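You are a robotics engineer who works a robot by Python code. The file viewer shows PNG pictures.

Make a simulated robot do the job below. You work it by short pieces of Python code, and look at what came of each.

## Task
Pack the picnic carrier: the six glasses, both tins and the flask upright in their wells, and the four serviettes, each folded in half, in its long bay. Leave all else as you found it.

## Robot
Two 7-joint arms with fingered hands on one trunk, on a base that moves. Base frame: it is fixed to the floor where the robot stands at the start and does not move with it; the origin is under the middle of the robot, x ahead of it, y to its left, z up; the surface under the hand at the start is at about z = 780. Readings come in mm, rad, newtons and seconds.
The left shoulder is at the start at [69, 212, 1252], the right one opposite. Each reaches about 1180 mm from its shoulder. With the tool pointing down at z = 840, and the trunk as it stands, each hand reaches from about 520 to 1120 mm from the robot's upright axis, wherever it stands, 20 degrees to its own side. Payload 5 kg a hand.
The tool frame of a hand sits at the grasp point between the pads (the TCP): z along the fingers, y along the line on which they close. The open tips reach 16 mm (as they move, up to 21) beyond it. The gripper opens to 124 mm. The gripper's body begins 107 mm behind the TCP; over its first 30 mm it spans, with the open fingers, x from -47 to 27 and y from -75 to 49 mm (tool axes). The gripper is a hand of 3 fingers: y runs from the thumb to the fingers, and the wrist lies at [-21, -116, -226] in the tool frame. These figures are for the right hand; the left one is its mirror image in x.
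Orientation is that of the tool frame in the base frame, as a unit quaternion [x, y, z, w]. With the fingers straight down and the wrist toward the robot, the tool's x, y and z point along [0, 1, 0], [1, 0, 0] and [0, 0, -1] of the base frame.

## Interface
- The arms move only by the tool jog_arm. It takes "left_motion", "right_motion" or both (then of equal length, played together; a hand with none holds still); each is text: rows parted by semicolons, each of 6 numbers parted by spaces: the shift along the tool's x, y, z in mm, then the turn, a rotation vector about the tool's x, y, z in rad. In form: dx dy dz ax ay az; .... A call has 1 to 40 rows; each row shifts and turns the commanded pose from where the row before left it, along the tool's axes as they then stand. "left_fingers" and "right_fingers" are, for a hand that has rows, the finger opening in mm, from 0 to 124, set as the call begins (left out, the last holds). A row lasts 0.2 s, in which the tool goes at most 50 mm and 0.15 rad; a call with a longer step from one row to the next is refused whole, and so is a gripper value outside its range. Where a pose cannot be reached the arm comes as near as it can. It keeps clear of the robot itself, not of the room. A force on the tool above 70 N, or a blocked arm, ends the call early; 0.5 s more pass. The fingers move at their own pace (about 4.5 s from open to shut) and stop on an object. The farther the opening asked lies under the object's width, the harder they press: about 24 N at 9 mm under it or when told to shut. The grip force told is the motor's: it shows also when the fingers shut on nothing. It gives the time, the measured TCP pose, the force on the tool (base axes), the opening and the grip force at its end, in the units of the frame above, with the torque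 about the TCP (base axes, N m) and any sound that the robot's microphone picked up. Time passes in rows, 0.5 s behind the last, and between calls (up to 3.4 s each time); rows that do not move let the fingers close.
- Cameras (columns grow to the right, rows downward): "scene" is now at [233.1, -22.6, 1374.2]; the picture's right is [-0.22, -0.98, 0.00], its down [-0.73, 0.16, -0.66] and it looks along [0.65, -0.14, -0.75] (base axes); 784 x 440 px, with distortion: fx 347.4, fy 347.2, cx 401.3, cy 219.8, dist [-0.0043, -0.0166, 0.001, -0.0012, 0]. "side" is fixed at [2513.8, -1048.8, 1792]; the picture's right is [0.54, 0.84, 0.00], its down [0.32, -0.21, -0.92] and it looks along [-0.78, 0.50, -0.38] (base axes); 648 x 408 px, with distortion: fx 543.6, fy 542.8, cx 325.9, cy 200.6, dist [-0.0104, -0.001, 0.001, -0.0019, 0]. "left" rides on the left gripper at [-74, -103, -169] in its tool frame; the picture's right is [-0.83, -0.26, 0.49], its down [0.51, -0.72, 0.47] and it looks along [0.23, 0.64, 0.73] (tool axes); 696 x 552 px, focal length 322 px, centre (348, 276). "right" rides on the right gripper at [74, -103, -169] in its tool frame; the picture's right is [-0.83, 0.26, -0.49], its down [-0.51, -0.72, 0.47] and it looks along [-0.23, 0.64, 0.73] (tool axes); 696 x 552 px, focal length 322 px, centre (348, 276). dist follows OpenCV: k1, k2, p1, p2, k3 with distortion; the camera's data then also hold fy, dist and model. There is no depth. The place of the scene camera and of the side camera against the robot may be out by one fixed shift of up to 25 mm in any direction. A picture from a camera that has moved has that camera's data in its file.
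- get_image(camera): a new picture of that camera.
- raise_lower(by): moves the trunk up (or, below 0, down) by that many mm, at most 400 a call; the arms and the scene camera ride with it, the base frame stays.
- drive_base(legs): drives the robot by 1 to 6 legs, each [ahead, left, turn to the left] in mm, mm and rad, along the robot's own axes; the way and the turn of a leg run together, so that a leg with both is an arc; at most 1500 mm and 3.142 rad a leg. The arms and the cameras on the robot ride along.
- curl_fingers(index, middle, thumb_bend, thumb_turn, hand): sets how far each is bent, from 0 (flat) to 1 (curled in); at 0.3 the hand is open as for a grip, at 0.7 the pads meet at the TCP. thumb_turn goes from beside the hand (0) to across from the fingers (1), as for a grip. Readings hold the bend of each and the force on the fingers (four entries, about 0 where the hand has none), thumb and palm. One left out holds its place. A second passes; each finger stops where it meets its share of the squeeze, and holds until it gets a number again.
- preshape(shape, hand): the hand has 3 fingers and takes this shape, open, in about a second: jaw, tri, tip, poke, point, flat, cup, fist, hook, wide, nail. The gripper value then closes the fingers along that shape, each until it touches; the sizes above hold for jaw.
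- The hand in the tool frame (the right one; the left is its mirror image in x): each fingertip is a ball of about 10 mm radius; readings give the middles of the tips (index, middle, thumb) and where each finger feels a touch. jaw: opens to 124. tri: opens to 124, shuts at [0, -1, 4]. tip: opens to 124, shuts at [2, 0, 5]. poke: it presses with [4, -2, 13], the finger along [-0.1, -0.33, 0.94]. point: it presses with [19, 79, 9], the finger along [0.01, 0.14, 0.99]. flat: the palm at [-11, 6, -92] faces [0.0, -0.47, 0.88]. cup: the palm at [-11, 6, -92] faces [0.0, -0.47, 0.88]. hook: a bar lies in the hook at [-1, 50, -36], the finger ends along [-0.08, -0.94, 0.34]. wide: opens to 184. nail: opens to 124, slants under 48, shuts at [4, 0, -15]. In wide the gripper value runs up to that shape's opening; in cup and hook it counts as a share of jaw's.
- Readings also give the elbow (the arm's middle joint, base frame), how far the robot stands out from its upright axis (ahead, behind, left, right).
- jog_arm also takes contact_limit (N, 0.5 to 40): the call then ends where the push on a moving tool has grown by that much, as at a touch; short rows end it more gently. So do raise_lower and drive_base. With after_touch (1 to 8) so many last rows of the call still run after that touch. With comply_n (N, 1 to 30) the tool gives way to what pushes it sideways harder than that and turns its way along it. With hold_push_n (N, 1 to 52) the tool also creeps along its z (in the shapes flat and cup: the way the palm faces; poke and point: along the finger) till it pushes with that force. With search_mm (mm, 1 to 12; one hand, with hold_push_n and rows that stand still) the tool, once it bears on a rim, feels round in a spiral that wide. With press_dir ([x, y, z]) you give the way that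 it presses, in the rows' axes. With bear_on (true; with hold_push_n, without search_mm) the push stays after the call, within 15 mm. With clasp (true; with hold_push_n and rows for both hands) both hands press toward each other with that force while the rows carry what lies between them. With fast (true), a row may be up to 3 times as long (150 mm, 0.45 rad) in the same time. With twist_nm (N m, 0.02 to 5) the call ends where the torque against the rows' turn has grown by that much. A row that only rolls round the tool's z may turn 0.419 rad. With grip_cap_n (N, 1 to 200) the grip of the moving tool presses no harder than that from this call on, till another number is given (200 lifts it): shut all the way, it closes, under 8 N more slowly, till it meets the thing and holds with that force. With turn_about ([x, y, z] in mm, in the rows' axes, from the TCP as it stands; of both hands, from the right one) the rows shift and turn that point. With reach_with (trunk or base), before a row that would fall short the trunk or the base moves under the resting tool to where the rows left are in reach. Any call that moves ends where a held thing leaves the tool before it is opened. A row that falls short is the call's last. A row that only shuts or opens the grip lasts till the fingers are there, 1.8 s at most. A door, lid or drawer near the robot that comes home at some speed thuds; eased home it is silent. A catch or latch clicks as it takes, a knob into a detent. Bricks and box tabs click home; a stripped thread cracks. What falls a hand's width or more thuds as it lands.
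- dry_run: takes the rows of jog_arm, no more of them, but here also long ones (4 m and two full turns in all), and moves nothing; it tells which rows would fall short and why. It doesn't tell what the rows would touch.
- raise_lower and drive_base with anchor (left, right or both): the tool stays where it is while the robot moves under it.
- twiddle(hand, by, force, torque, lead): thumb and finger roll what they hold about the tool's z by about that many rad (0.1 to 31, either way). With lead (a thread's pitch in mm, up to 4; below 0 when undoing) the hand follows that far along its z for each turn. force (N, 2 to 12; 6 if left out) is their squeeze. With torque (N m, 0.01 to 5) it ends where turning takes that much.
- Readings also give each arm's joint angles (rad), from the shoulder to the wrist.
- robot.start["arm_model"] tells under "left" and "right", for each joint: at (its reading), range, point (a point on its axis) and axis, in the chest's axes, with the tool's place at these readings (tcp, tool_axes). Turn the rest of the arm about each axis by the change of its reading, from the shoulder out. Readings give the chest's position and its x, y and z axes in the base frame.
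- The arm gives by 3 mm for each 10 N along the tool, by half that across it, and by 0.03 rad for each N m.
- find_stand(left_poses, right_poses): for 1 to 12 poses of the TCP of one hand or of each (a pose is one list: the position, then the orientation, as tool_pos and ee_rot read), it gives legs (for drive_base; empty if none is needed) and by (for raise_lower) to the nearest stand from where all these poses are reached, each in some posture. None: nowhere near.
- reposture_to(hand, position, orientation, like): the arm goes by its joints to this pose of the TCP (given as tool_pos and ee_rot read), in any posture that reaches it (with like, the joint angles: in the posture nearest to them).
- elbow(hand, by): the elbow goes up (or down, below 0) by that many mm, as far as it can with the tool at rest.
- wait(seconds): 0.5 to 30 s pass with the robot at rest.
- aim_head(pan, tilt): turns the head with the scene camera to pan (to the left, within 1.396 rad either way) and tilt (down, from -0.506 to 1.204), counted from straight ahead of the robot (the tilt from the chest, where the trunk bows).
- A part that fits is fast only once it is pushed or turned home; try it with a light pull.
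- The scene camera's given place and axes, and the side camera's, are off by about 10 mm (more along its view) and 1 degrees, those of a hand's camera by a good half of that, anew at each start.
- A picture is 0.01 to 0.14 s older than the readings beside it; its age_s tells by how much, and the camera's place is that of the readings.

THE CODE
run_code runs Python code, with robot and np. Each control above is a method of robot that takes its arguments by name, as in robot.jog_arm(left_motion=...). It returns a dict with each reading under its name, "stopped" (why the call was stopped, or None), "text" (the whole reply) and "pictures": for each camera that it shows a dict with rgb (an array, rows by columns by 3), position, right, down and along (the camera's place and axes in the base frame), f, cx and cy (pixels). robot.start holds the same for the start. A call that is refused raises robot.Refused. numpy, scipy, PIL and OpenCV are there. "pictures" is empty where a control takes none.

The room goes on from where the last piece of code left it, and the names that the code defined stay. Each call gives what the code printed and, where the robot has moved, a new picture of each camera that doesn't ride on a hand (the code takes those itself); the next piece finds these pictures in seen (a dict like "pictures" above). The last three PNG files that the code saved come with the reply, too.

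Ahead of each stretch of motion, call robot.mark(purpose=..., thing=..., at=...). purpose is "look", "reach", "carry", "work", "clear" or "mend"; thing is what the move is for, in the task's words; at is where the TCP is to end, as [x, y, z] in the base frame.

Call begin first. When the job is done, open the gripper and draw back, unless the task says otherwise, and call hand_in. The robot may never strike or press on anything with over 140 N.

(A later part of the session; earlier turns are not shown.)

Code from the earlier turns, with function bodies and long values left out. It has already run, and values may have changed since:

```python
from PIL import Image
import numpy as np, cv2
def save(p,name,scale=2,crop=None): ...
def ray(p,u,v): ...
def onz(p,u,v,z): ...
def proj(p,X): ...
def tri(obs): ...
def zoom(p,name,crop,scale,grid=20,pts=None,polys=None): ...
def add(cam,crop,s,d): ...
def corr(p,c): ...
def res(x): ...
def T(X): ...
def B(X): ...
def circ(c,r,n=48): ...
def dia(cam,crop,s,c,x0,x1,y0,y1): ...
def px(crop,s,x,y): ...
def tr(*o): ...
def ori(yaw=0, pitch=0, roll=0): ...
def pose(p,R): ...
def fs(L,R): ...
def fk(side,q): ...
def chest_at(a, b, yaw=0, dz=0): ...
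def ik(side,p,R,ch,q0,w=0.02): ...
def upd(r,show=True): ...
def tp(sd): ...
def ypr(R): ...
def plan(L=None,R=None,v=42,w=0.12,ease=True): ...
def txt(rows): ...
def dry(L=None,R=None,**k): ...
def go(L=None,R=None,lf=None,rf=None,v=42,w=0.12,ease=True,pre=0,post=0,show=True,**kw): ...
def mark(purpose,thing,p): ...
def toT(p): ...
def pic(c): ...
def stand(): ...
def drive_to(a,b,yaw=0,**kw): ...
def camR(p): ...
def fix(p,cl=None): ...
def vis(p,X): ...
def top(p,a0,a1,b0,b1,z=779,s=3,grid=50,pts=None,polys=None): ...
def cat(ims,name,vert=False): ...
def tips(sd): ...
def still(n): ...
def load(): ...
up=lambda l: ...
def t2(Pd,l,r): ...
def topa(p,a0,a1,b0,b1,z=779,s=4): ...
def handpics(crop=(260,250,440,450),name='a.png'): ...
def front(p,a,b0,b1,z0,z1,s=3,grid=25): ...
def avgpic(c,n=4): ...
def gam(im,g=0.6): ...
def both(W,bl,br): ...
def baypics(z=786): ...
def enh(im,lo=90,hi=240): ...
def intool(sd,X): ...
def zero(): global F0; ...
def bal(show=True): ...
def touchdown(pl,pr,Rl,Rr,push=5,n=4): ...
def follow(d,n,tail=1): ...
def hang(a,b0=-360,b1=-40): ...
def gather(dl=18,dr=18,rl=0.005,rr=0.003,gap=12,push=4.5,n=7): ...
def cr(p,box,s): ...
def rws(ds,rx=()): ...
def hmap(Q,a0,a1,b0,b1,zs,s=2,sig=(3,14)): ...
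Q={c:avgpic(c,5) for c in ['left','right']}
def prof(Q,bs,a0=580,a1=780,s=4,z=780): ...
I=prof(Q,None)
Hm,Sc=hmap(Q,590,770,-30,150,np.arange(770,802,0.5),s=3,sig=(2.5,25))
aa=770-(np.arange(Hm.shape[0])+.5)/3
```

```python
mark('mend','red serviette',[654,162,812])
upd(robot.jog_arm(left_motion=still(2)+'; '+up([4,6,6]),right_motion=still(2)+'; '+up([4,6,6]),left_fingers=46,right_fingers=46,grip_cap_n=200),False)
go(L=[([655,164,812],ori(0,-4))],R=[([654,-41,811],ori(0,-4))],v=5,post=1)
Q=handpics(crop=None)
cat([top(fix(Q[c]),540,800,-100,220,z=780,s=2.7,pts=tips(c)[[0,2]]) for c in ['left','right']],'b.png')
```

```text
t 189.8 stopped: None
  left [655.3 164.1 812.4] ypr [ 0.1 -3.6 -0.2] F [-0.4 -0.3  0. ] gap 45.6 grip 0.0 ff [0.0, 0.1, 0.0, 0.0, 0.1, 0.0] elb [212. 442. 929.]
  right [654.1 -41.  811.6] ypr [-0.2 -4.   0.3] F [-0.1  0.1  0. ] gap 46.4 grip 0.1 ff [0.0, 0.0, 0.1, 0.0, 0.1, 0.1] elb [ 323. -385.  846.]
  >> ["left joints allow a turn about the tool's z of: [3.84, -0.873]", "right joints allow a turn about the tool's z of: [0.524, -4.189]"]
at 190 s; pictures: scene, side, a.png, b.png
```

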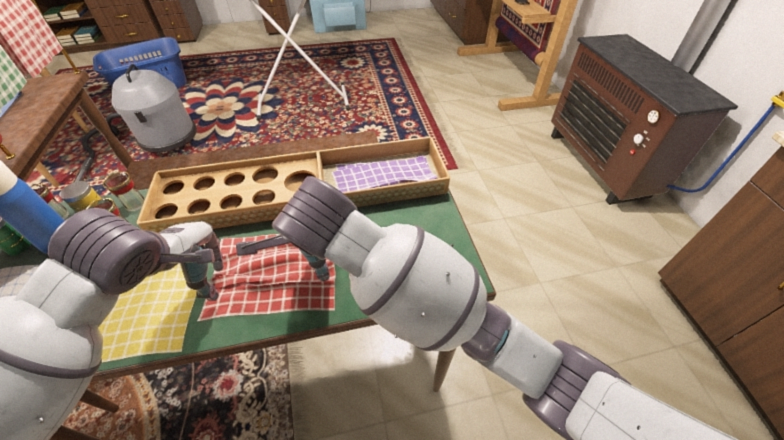

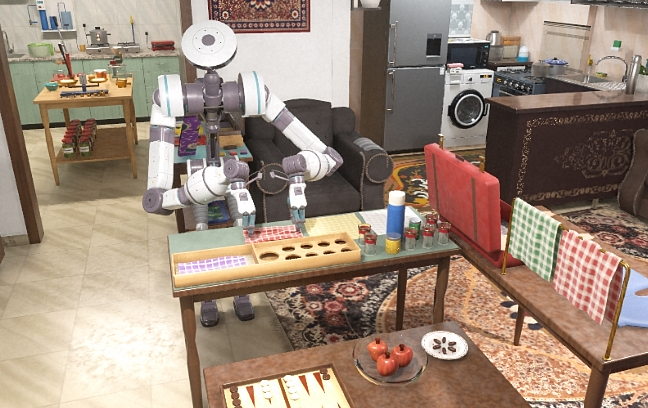

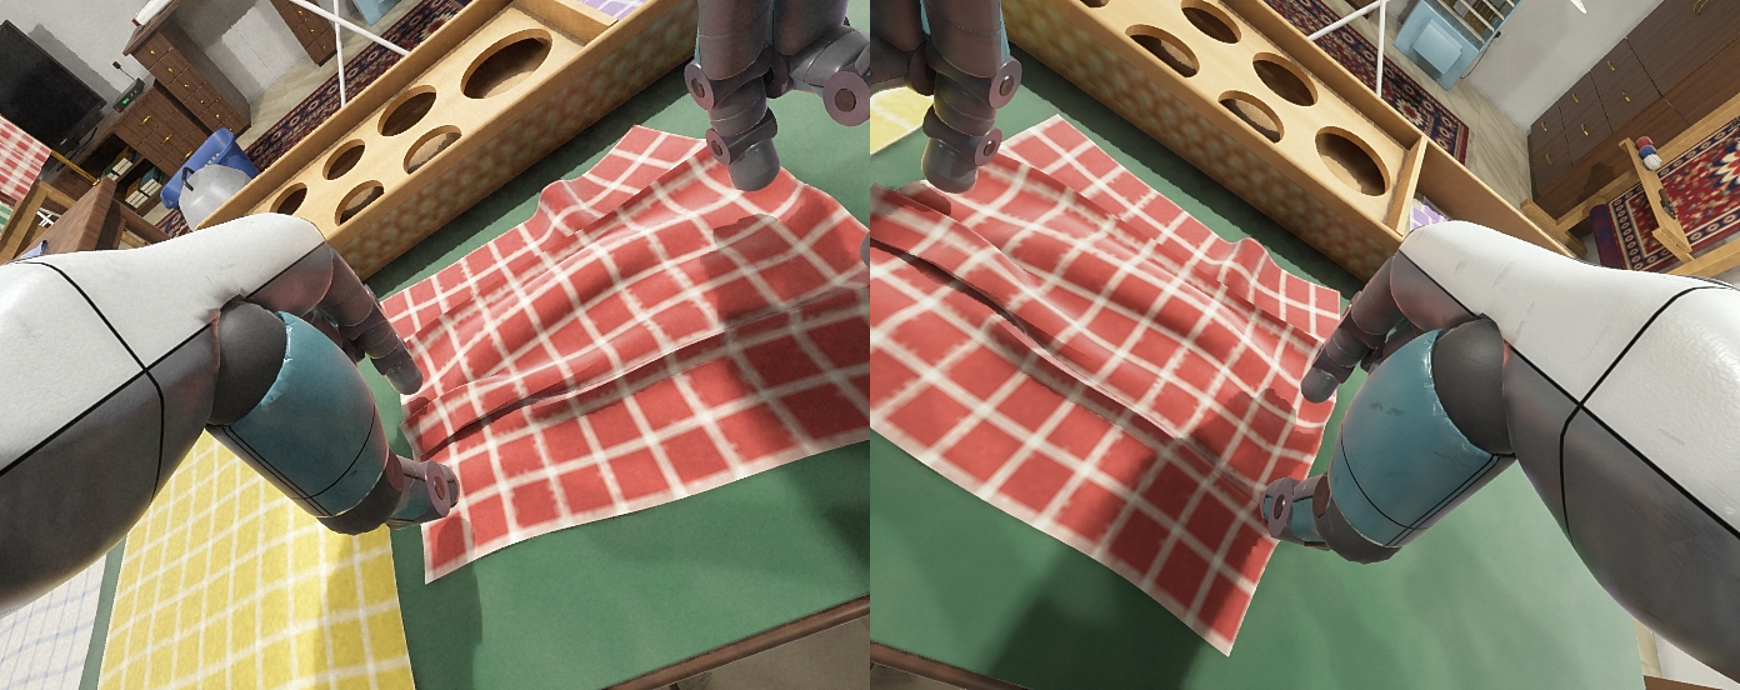

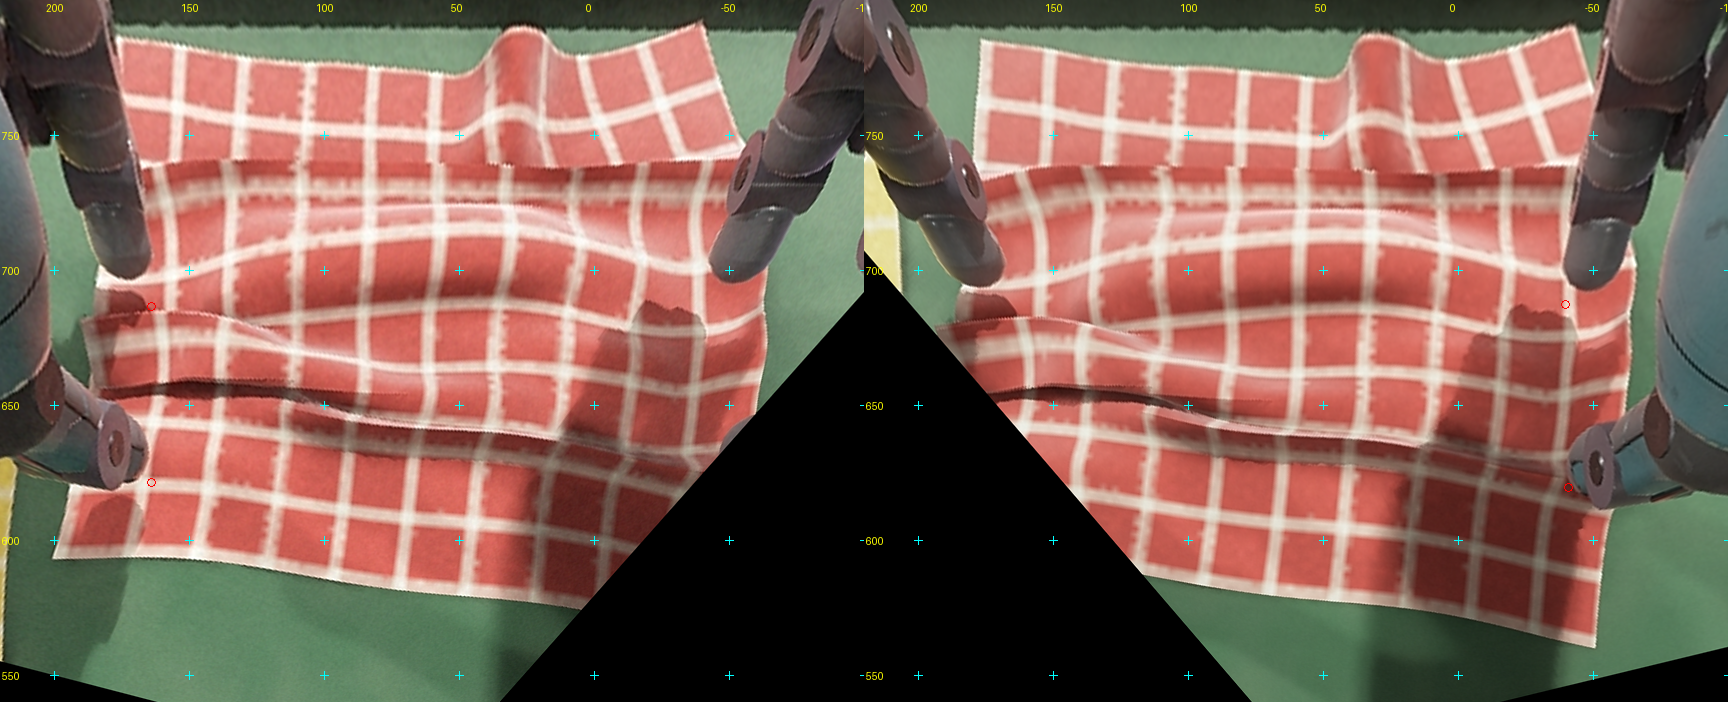

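```python
mark('mend','red serviette',[563,172,795])
go(L=[([632,172,816],ori(0,-1)),([625,173,808],ori(0,-0.5))],R=[([606,-33,816],ori(0,-1)),([596,-31,807],ori(0,-0.5))],v=[8,5],lf=6,rf=6,show=False)
o=touchdown([625,173,797],[596,-31,796],ori(0,-0.5),ori(0,-0.3),push=3.5,n=3)
pl,Rl=tp('left'); pr,Rr=tp('right')
r=go(L=[([563,170,pl[2]],Rl)],R=[([567,-35,pr[2]],Rr)],v=10,hold_push_n=3.5); bal()
Q=handpics(crop=None)
cat([top(fix(Q[c]),510,820,-100,220,z=780,s=2.7,pts=tips(c)[[0,2]]) for c in ['left','right']],'b.png')
```

```text
t 194.0 stopped: None
  left [624.6 172.4 795.3] ypr [ 0.1 -0.2 -0.1] F [ 0.6 -0.2  3.5] gap 7.4 grip 0.0 ff [3.5, 0.0, 0.1, 0.0, 0.0, 0.0] elb [167. 459. 931.]
  right [596.3 -30.7 794.5] ypr [ 0.3 -0.1 -0.1] F [-0.2 -0.4  4.8] gap 5.1 grip 0.2 ff [2.6, 0.0, 0.1, 0.0, 0.0, 0.1] elb [ 281. -397.  827.]
  >> ['left_mean force: [0.18, -0.15, 1.89]', 'left_touch: [[-6.6, 14.8, 17.4], -, -]', 'right_mean force: [-0.02, -0.24, 2.76]', 'right_touch: [[7.3, 15.7, 17.6], -, -]', "left joints allow a turn about the tool's z of: [4.014, -1.047]", "right joints allow a turn about the tool's z of: [0.873, -4.538]"]
left push 3.2 acts at y 16.9 Fy 0.5 [[-3.1, 12.6, 4.4], [-0.3, -12.6, 2.9]]
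right push 4.4 acts at y 5.7 Fy -0.1 [[2.2, 13.0, 4.8], [-0.3, -13.7, 3.5]]
t 196.1 stopped: None
  left [563.3 170.  795.6] ypr [ 0.1 -0.2 -0.1] F [ 0.7 -1.1  4.1] gap 5.5 grip 0.1 ff [4.0, 0.0, 0.0, 0.0, 0.0, 0.0] elb [120. 480. 944.]
  right [567.  -34.7 794.7] ypr [-0.3  0.2  0.1] F [1.5 0.8 5.4] gap 7.4 grip 0.0 ff [5.3, 0.1, 0.0, 0.0, 0.1, 0.0] elb [ 263. -404.  820.]
  >> ['left_touch: [[-7.2, 16.3, 16.8], -, -]', 'right_touch: [[7.0, 17.1, 16.2], -, -]', "left joints allow a turn about the tool's z of: [4.189, -0.873]", "right joints allow a turn about the tool's z of: [1.047, -4.538]"]
left push 3.8 acts at y 29.1 Fy 0.7 [[-3.5, 13.0, 6.5], [-0.1, -15.5, 3.6]]
right push 5.0 acts at y 12.3 Fy 1.7 [[2.2, 14.1, 5.5], [-0.6, -13.8, 3.2]]
at 196 s; pictures: scene, side, a.png, b.png
```

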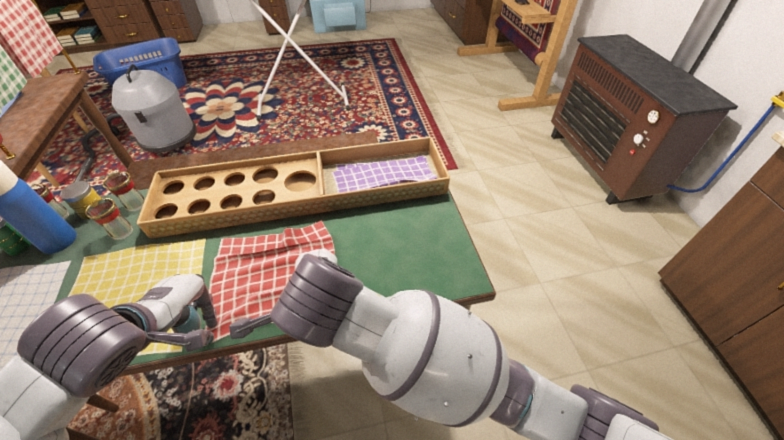

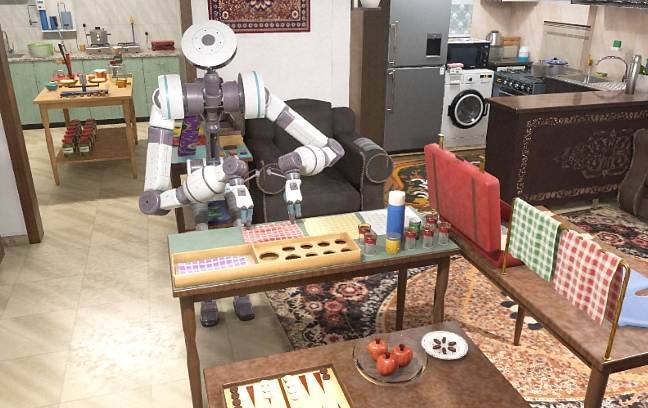

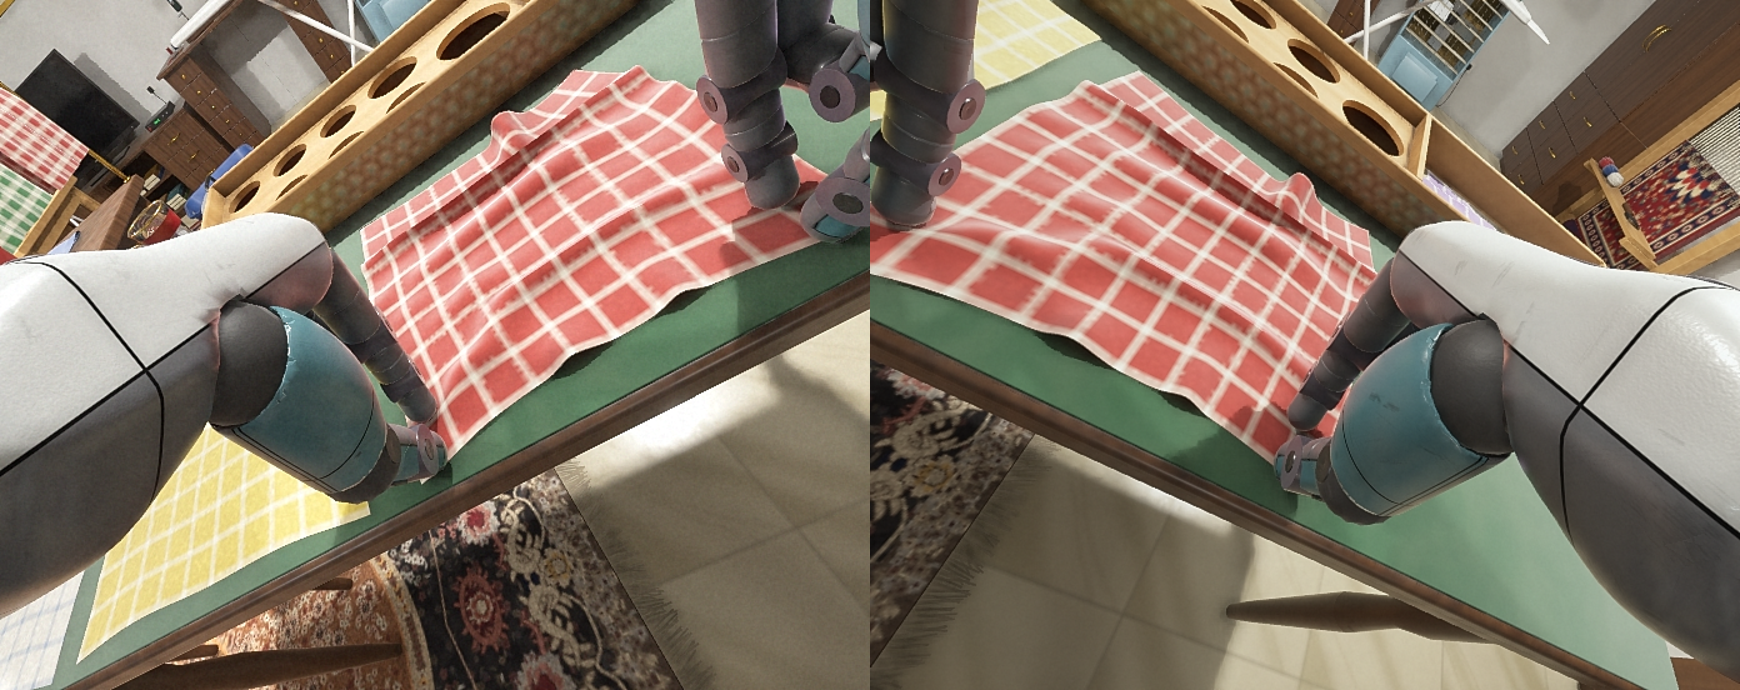

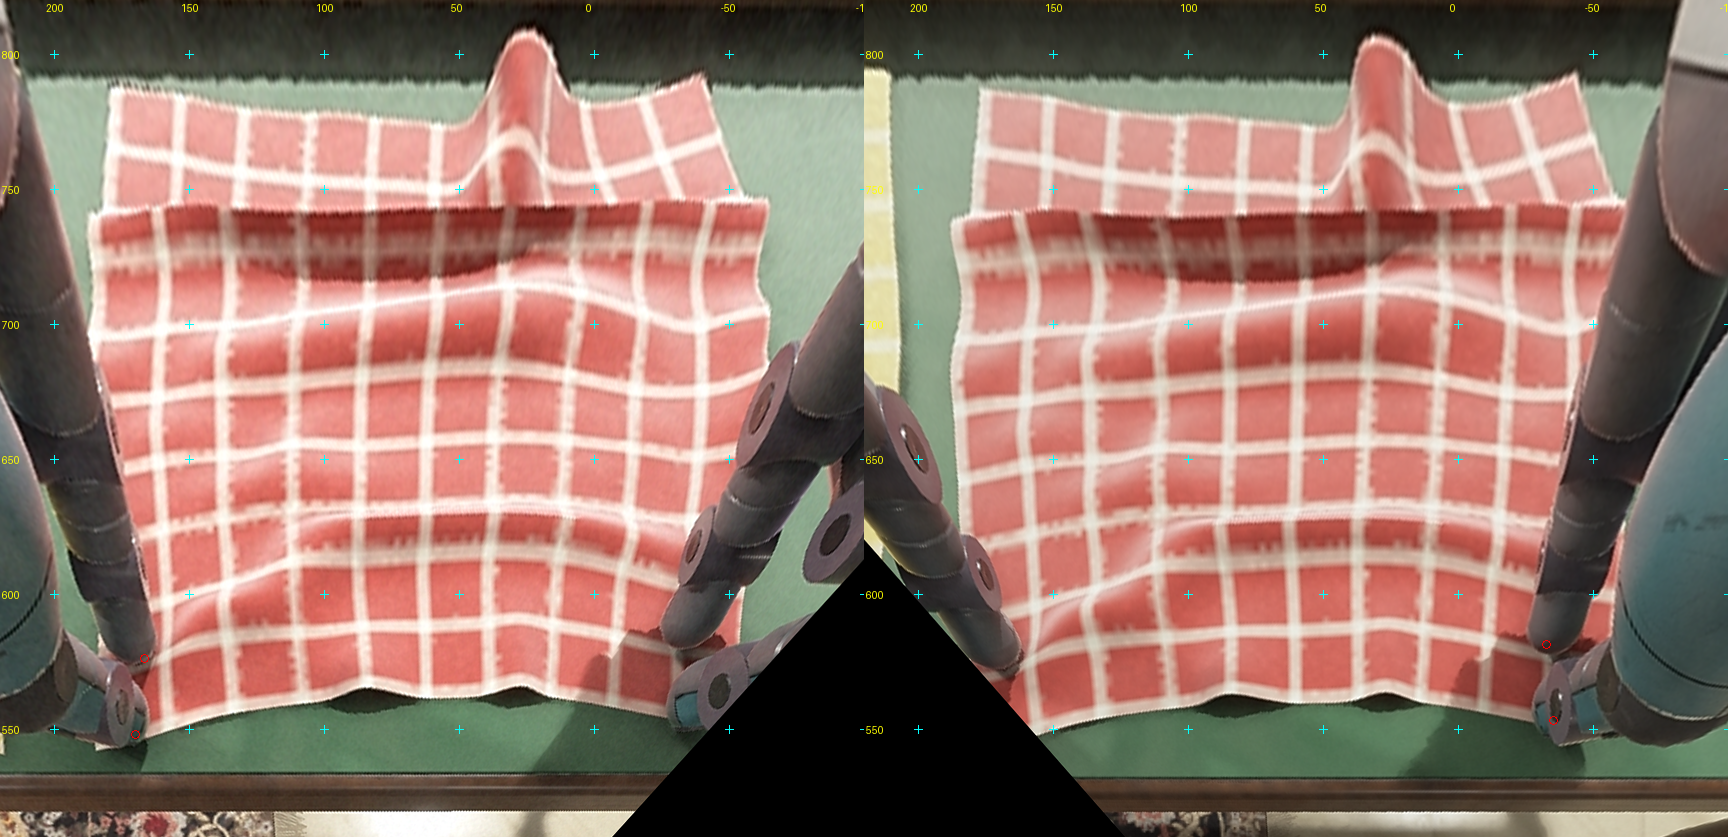

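```python
pl,Rl=tp('left'); pr,Rr=tp('right')
mark('reach','red serviette',[643,162,795])
upd(robot.jog_arm(left_motion=up([7,10]),right_motion=up([7,10])),False)
go(L=[([610,165,820],ori(0,0)),([643.5,162,812],ori(0,0.2))],R=[([610,-39,819],ori(0,0.2)),([644.5,-42,811],ori(0,0.4))],v=[18,12],lf=40,rf=40,show=False)
o=touchdown([643.5,162,797],[644.5,-42,796],ori(0,0.2),ori(0,0.4),push=5,n=3)
Q=handpics(crop=None)
cat([top(fix(Q[c]),510,820,-100,220,z=780,s=2.7,pts=tips(c)[[0,2]]) for c in ['left','right']],'b.png')
```

```text
t 200.7 stopped: None
  left [643.6 161.7 795.1] ypr [0.1 0.5 0.2] F [0.  0.  6.5] gap 38.2 grip 0.1 ff [1.1, 0.0, 0.0, 0.0, 4.7, 0.1] elb [183. 443. 919.]
  right [643.9 -42.5 794. ] ypr [-0.3  0.3 -0.2] F [ 0.1 -0.2  6. ] gap 41.7 grip 0.2 ff [0.0, 0.0, 0.1, 0.0, 0.1, 0.0] elb [ 298. -394.  835.]
  >> ['left_mean force: [0.07, -0.18, 2.6]', 'left_touch: [[-5.4, 32.8, 17.3], -, [-4.9, -35.1, 15.4]]', 'right_mean force: [0.05, 0.0, 2.77]', "left joints allow a turn about the tool's z of: [4.014, -0.873]", "right joints allow a turn about the tool's z of: [1.047, -4.363]"]
left push 6.6 acts at y -23.2 Fy 0.1 [[-1.0, 30.6, 5.8], [0.0, -31.0, 2.2]]
right push 6.2 acts at y -31.8 Fy 0.0 [[1.5, 29.8, 3.8], [-0.2, -30.8, 3.2]]
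at 201 s; pictures: scene, side, a.png, b.png
```

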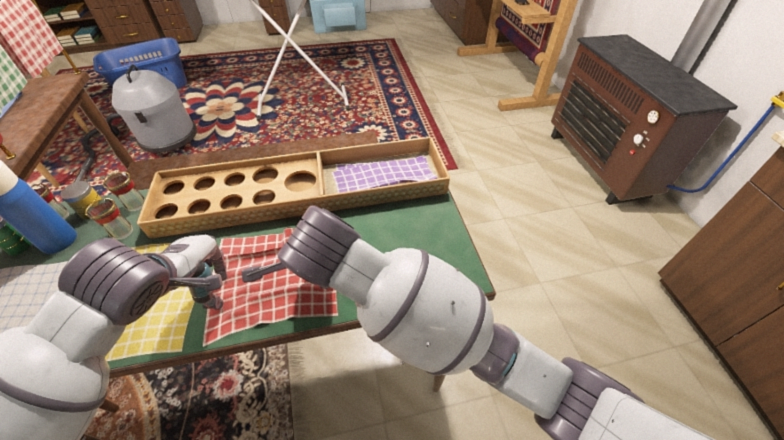

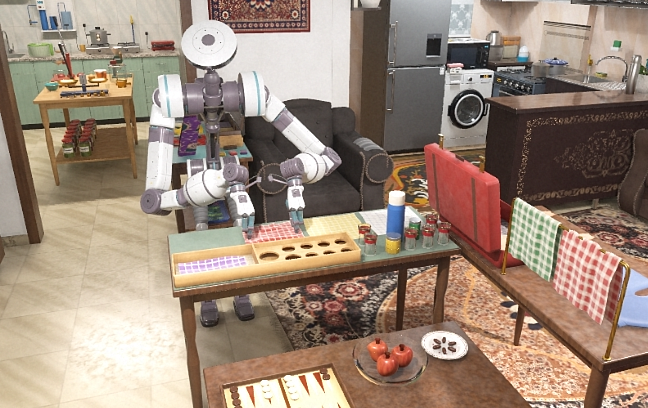

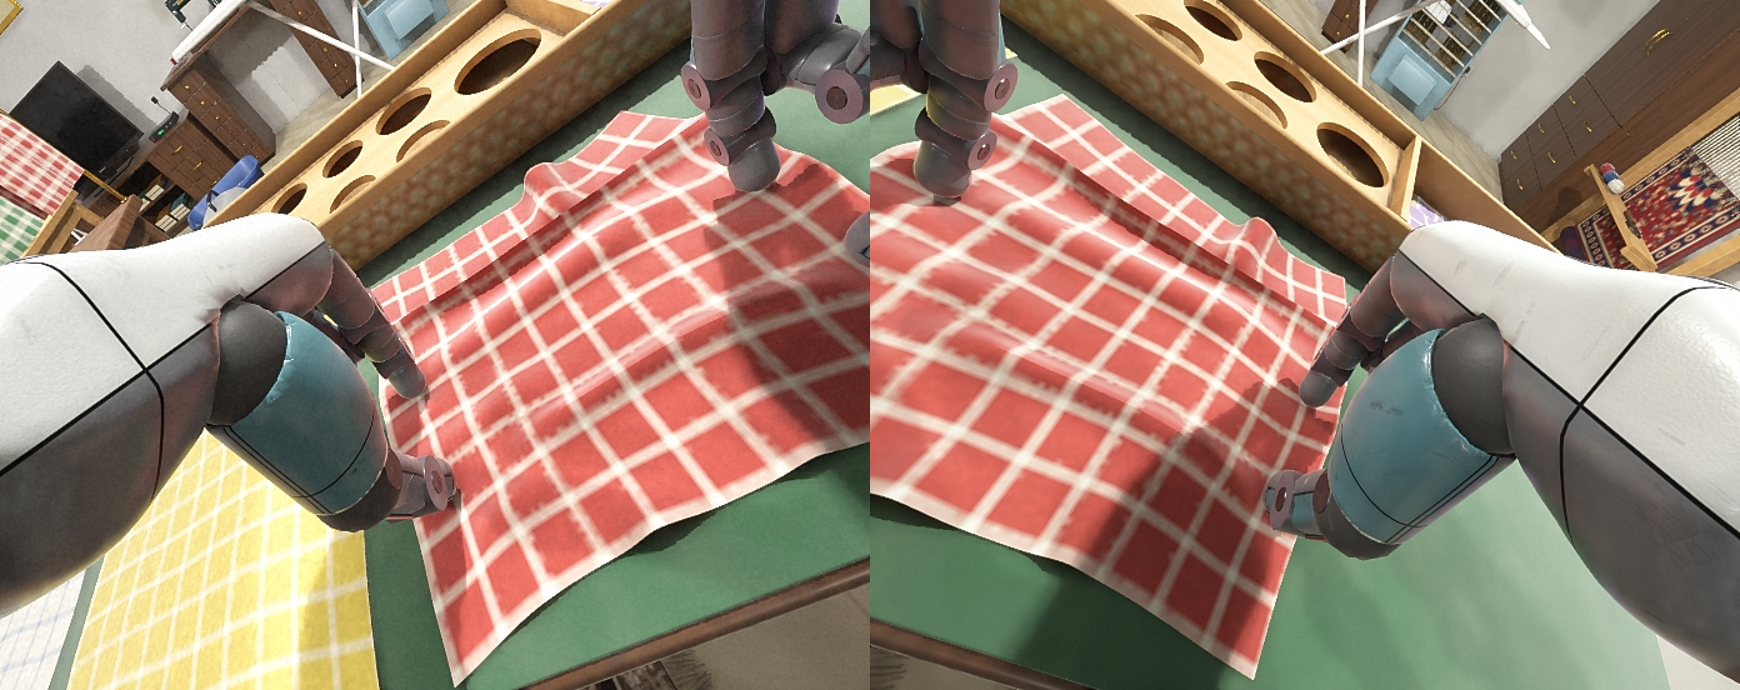

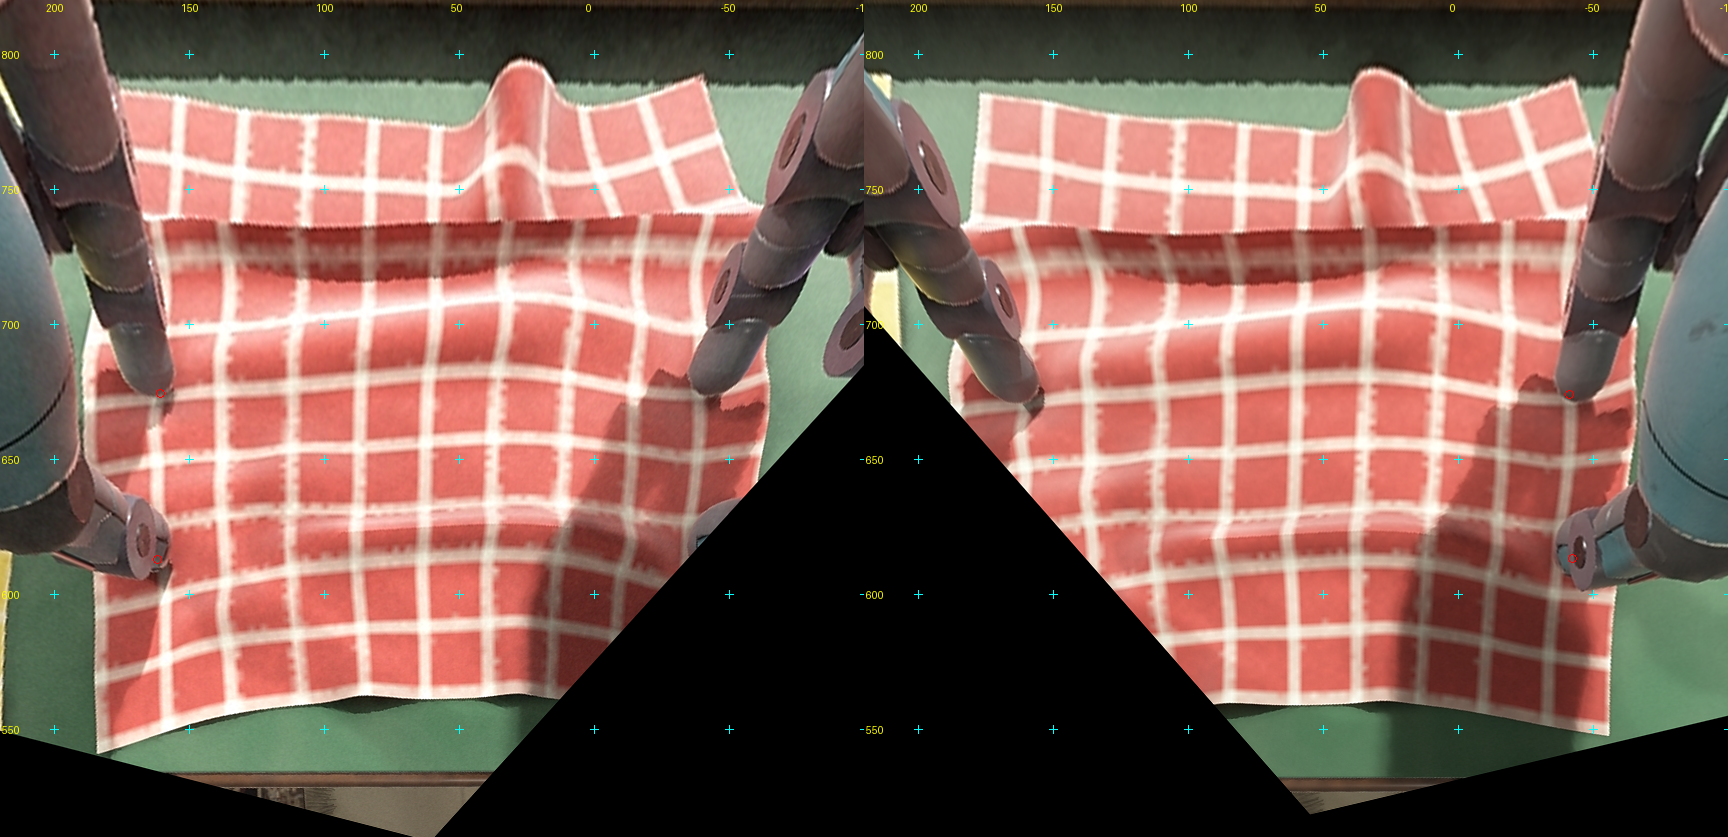

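```python
mark('work','red serviette',[629,162,795])
r=upd(robot.jog_arm(left_motion=rws([0]+[-2.8]*5+[0],[0.003]),right_motion=rws([0]+[-2.9]*5+[0],[0.012]),left_fingers=14,right_fingers=14,hold_push_n=4.5)); bal()
Q=handpics(crop=None)
cat([top(fix(Q[c]),510,820,-100,220,z=780,s=2.7,pts=tips(c)[[0,2]]) for c in ['left','right']],'b.png')
cat([cr(Q['right'],(0,100,170,250),5),cr(Q['left'],(526,90,696,240),5)],'c.png')
```

```text
t 202.6 stopped: None
  left [630.  161.8 793.9] ypr [0.1 0.6 0.1] F [ 1.2 -0.5  5.9] gap 10.9 grip 0.9 ff [4.1, 0.1, 0.1, 0.0, 1.5, 0.1] elb [171. 448. 920.]
  right [631.  -42.4 792.7] ypr [-0.3  0.3  0. ] F [ 1.8 -1.6  8.5] gap 10.9 grip 2.4 ff [5.5, 0.0, 0.0, 0.1, 0.3, 0.0] elb [ 290. -397.  831.]
  >> ['left_touch: [[-8.9, 10.4, 15.3], -, [-4.1, -14.8, 15.4]]', 'right_touch: [[8.1, 11.9, 14.9], -, -]', "left joints allow a turn about the tool's z of: [4.014, -0.873]", "right joints allow a turn about the tool's z of: [0.873, -4.363]"]
left push 6.0 acts at y -4.2 Fy 1.3 [[-4.2, 9.3, 3.1], [0.2, -11.5, 1.8]]
right push 8.7 acts at y 3.7 Fy 1.8 [[4.1, 9.6, 4.2], [-0.1, -8.6, 2.2]]
at 203 s; pictures: scene, side, a.png, b.png, c.png
```

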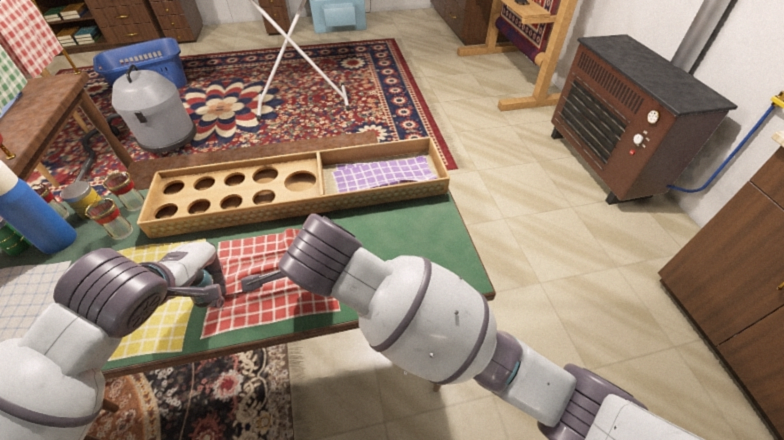

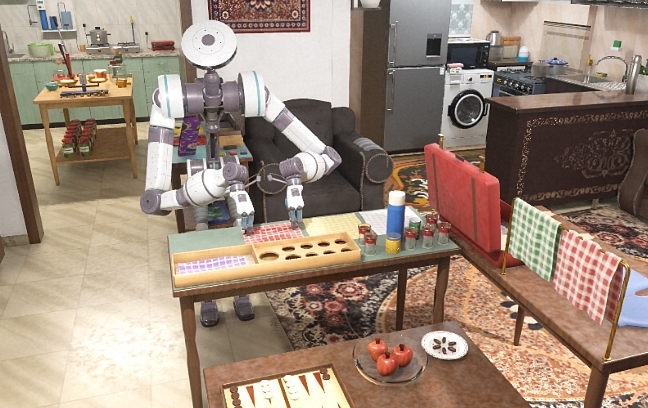

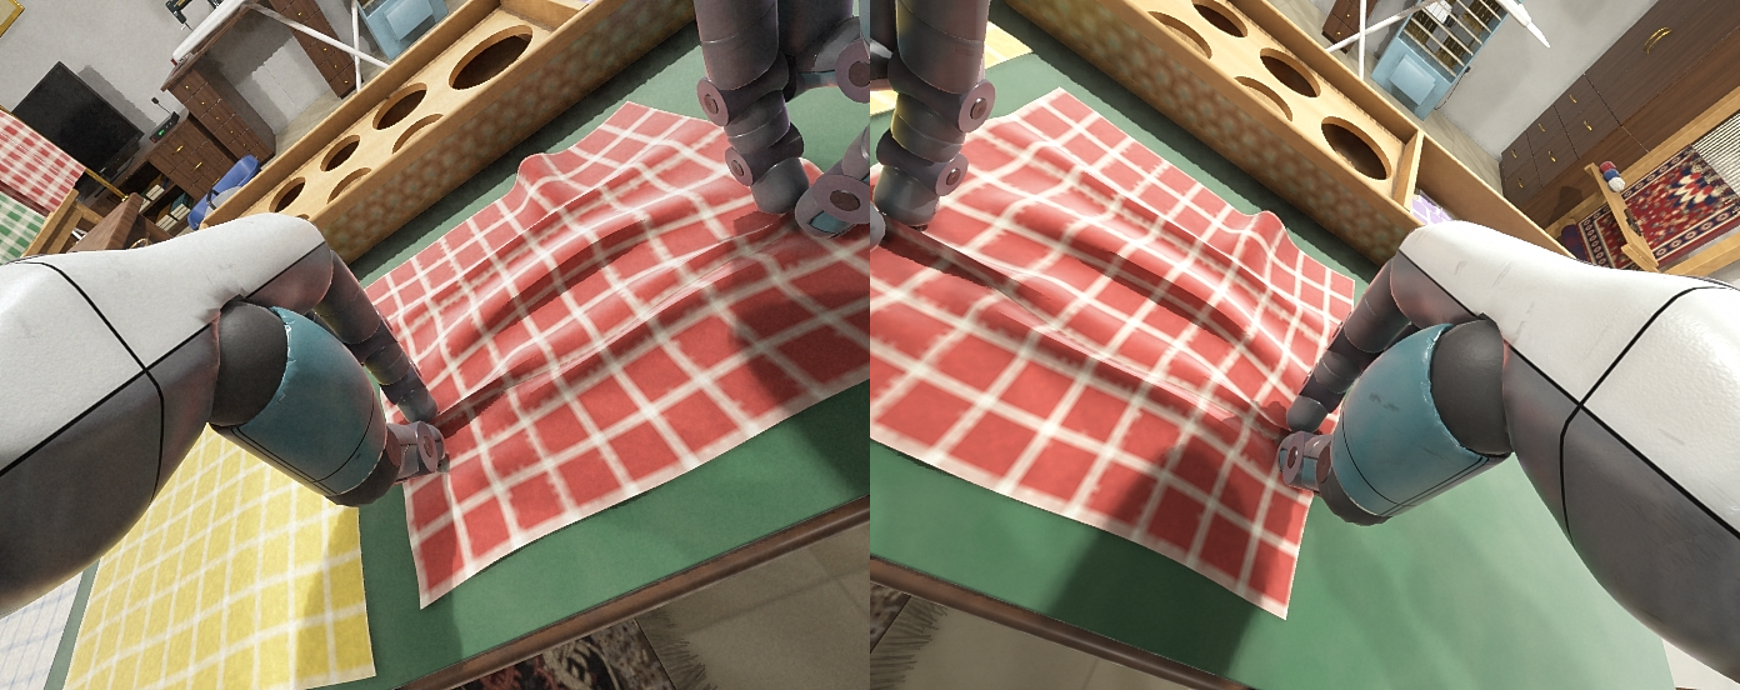

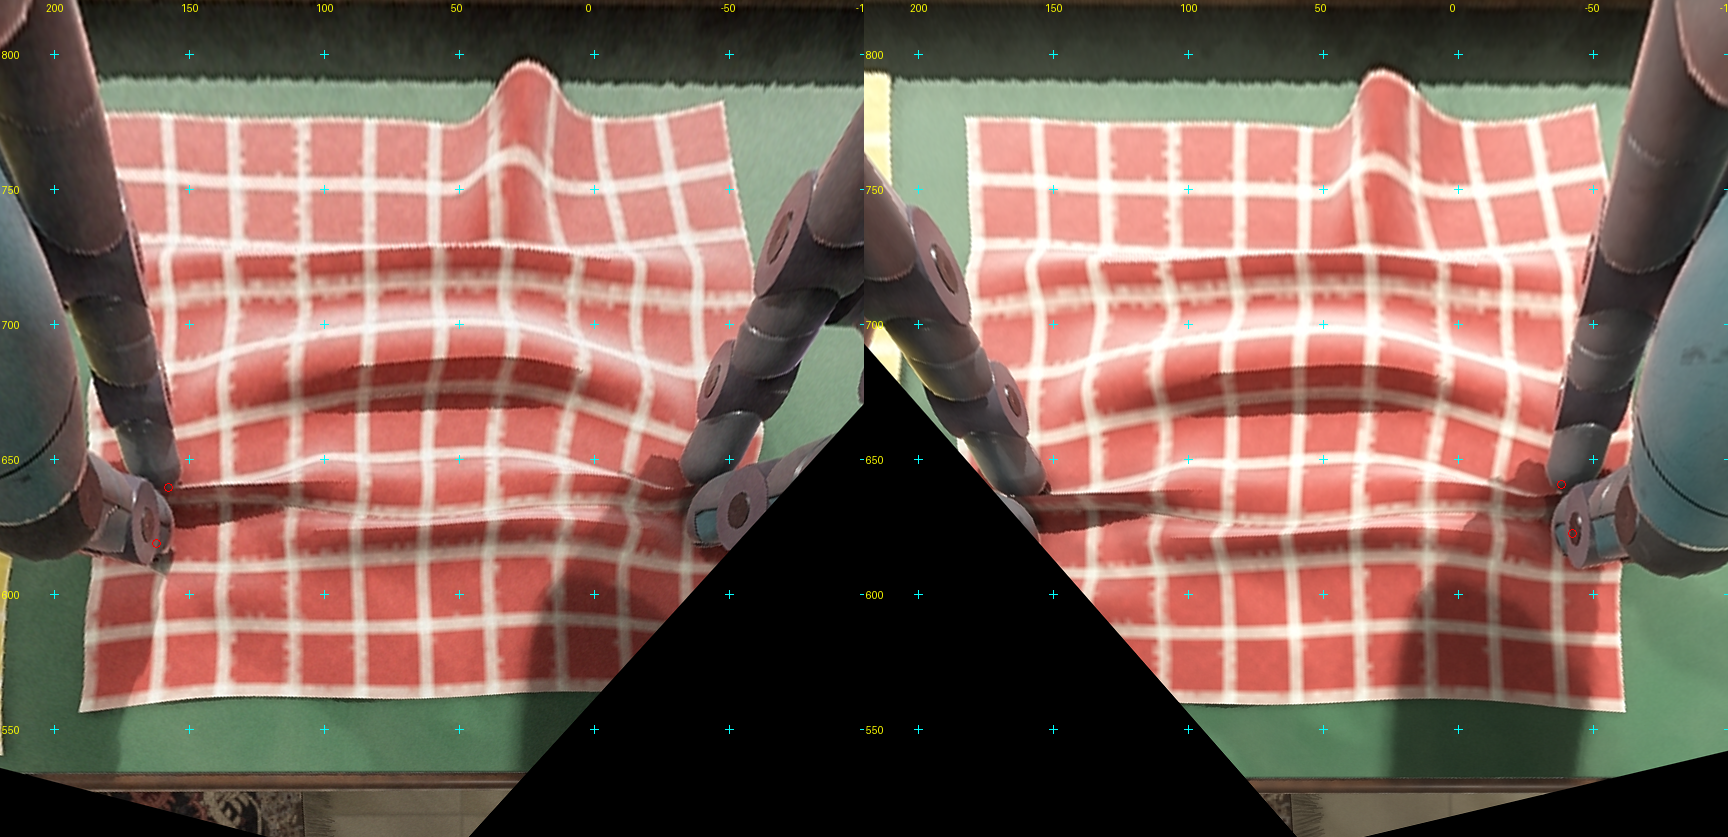

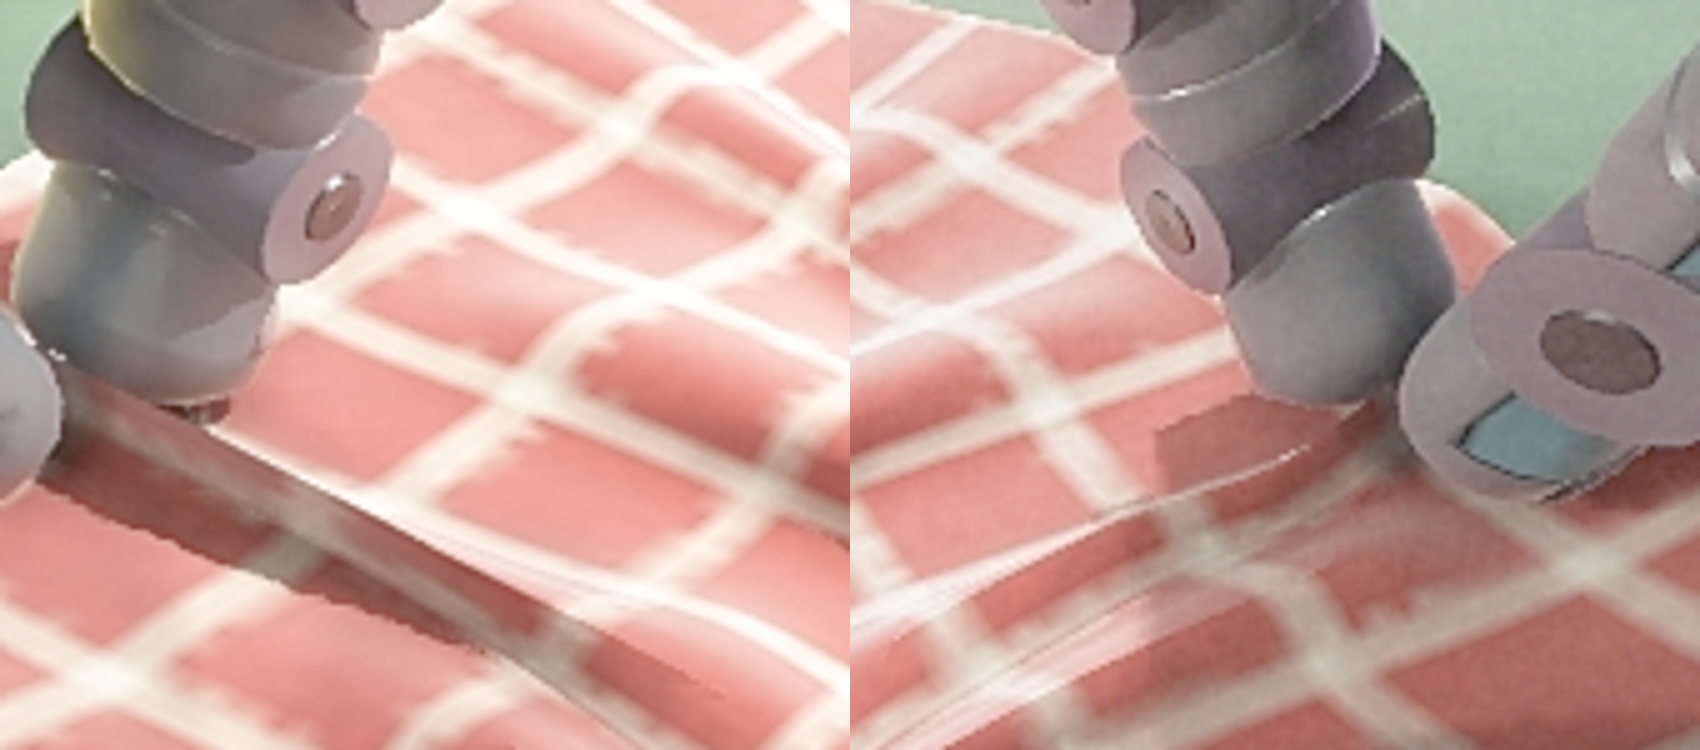

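```python
mark('mend','red serviette',[640,162,815])
ds=[0,0,0,0,0,2,3,3,0,0]
r=upd(robot.jog_arm(left_motion=rws(ds,[0.03,0.03,0.02]),right_motion=rws(ds,[0.03,0.03,0.02]),left_fingers=46,right_fingers=46,hold_push_n=2.2)); bal()
if not r['stopped']:
    upd(robot.jog_arm(left_motion=up([7,10,5]),right_motion=up([7,10,5]),left_fingers=52,right_fingers=52))
Q=handpics(crop=None)
cat([top(fix(Q[c]),510,820,-100,220,z=780,s=2.7,pts=tips(c)[[0,2]]) for c in ['left','right']],'b.png')
```

```text
t 205.5 stopped: None
  left [636.9 161.8 797.2] ypr [-0.3 -4.2  0. ] F [-2.9 -1.1  5.2] gap 44.5 grip 0.2 ff [5.1, 0.0, 0.0, 0.0, 0.1, 0.0] elb [195. 442. 922.]
  right [638.2 -42.6 797.3] ypr [-0.1 -4.3  0.1] F [1.2 0.1 2.7] gap 47.2 grip 0.1 ff [2.5, 0.1, 0.1, 0.0, 0.0, 0.0] elb [ 304. -385.  836.]
  >> ['left_mean force: [-3.49, 0.91, 6.27]', 'left_touch: [[-4.2, 34.3, 16.4], -, -]', 'right_mean force: [-0.29, -0.22, 3.03]', 'right_touch: [[4.3, 39.6, 16.9], -, -]', "left joints allow a turn about the tool's z of: [3.84, -0.873]", "right joints allow a turn about the tool's z of: [0.524, -4.189]"]
left push 5.1 acts at y 27.4 Fy -3.2 [[0.2, 32.1, 5.3], [-0.4, -34.0, 4.4]]
right push 3.0 acts at y 53.0 Fy 0.9 [[0.1, 36.0, 5.5], [0.9, -33.9, 3.9]]
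t 206.7 stopped: None
  left [639.7 162.2 817.1] ypr [-0.3 -4.4  0.1] F [ 0.4 -0.1 -0.6] gap 52.6 grip 0.1 ff [0.0, 0.0, 0.0, 0.1, 0.0, 0.1] elb [205. 443. 927.]
  right [640.7 -42.1 818. ] ypr [-0.  -4.4  0.1] F [ 0.3 -0.1 -0.4] gap 51.5 grip 0.0 ff [0.0, 0.0, 0.1, 0.0, 0.0, 0.0] elb [ 328. -396.  852.]
  >> ["left joints allow a turn about the tool's z of: [3.84, -0.873]", "right joints allow a turn about the tool's z of: [0.349, -4.189]"]
at 207 s; pictures: scene, side, a.png, b.png
```

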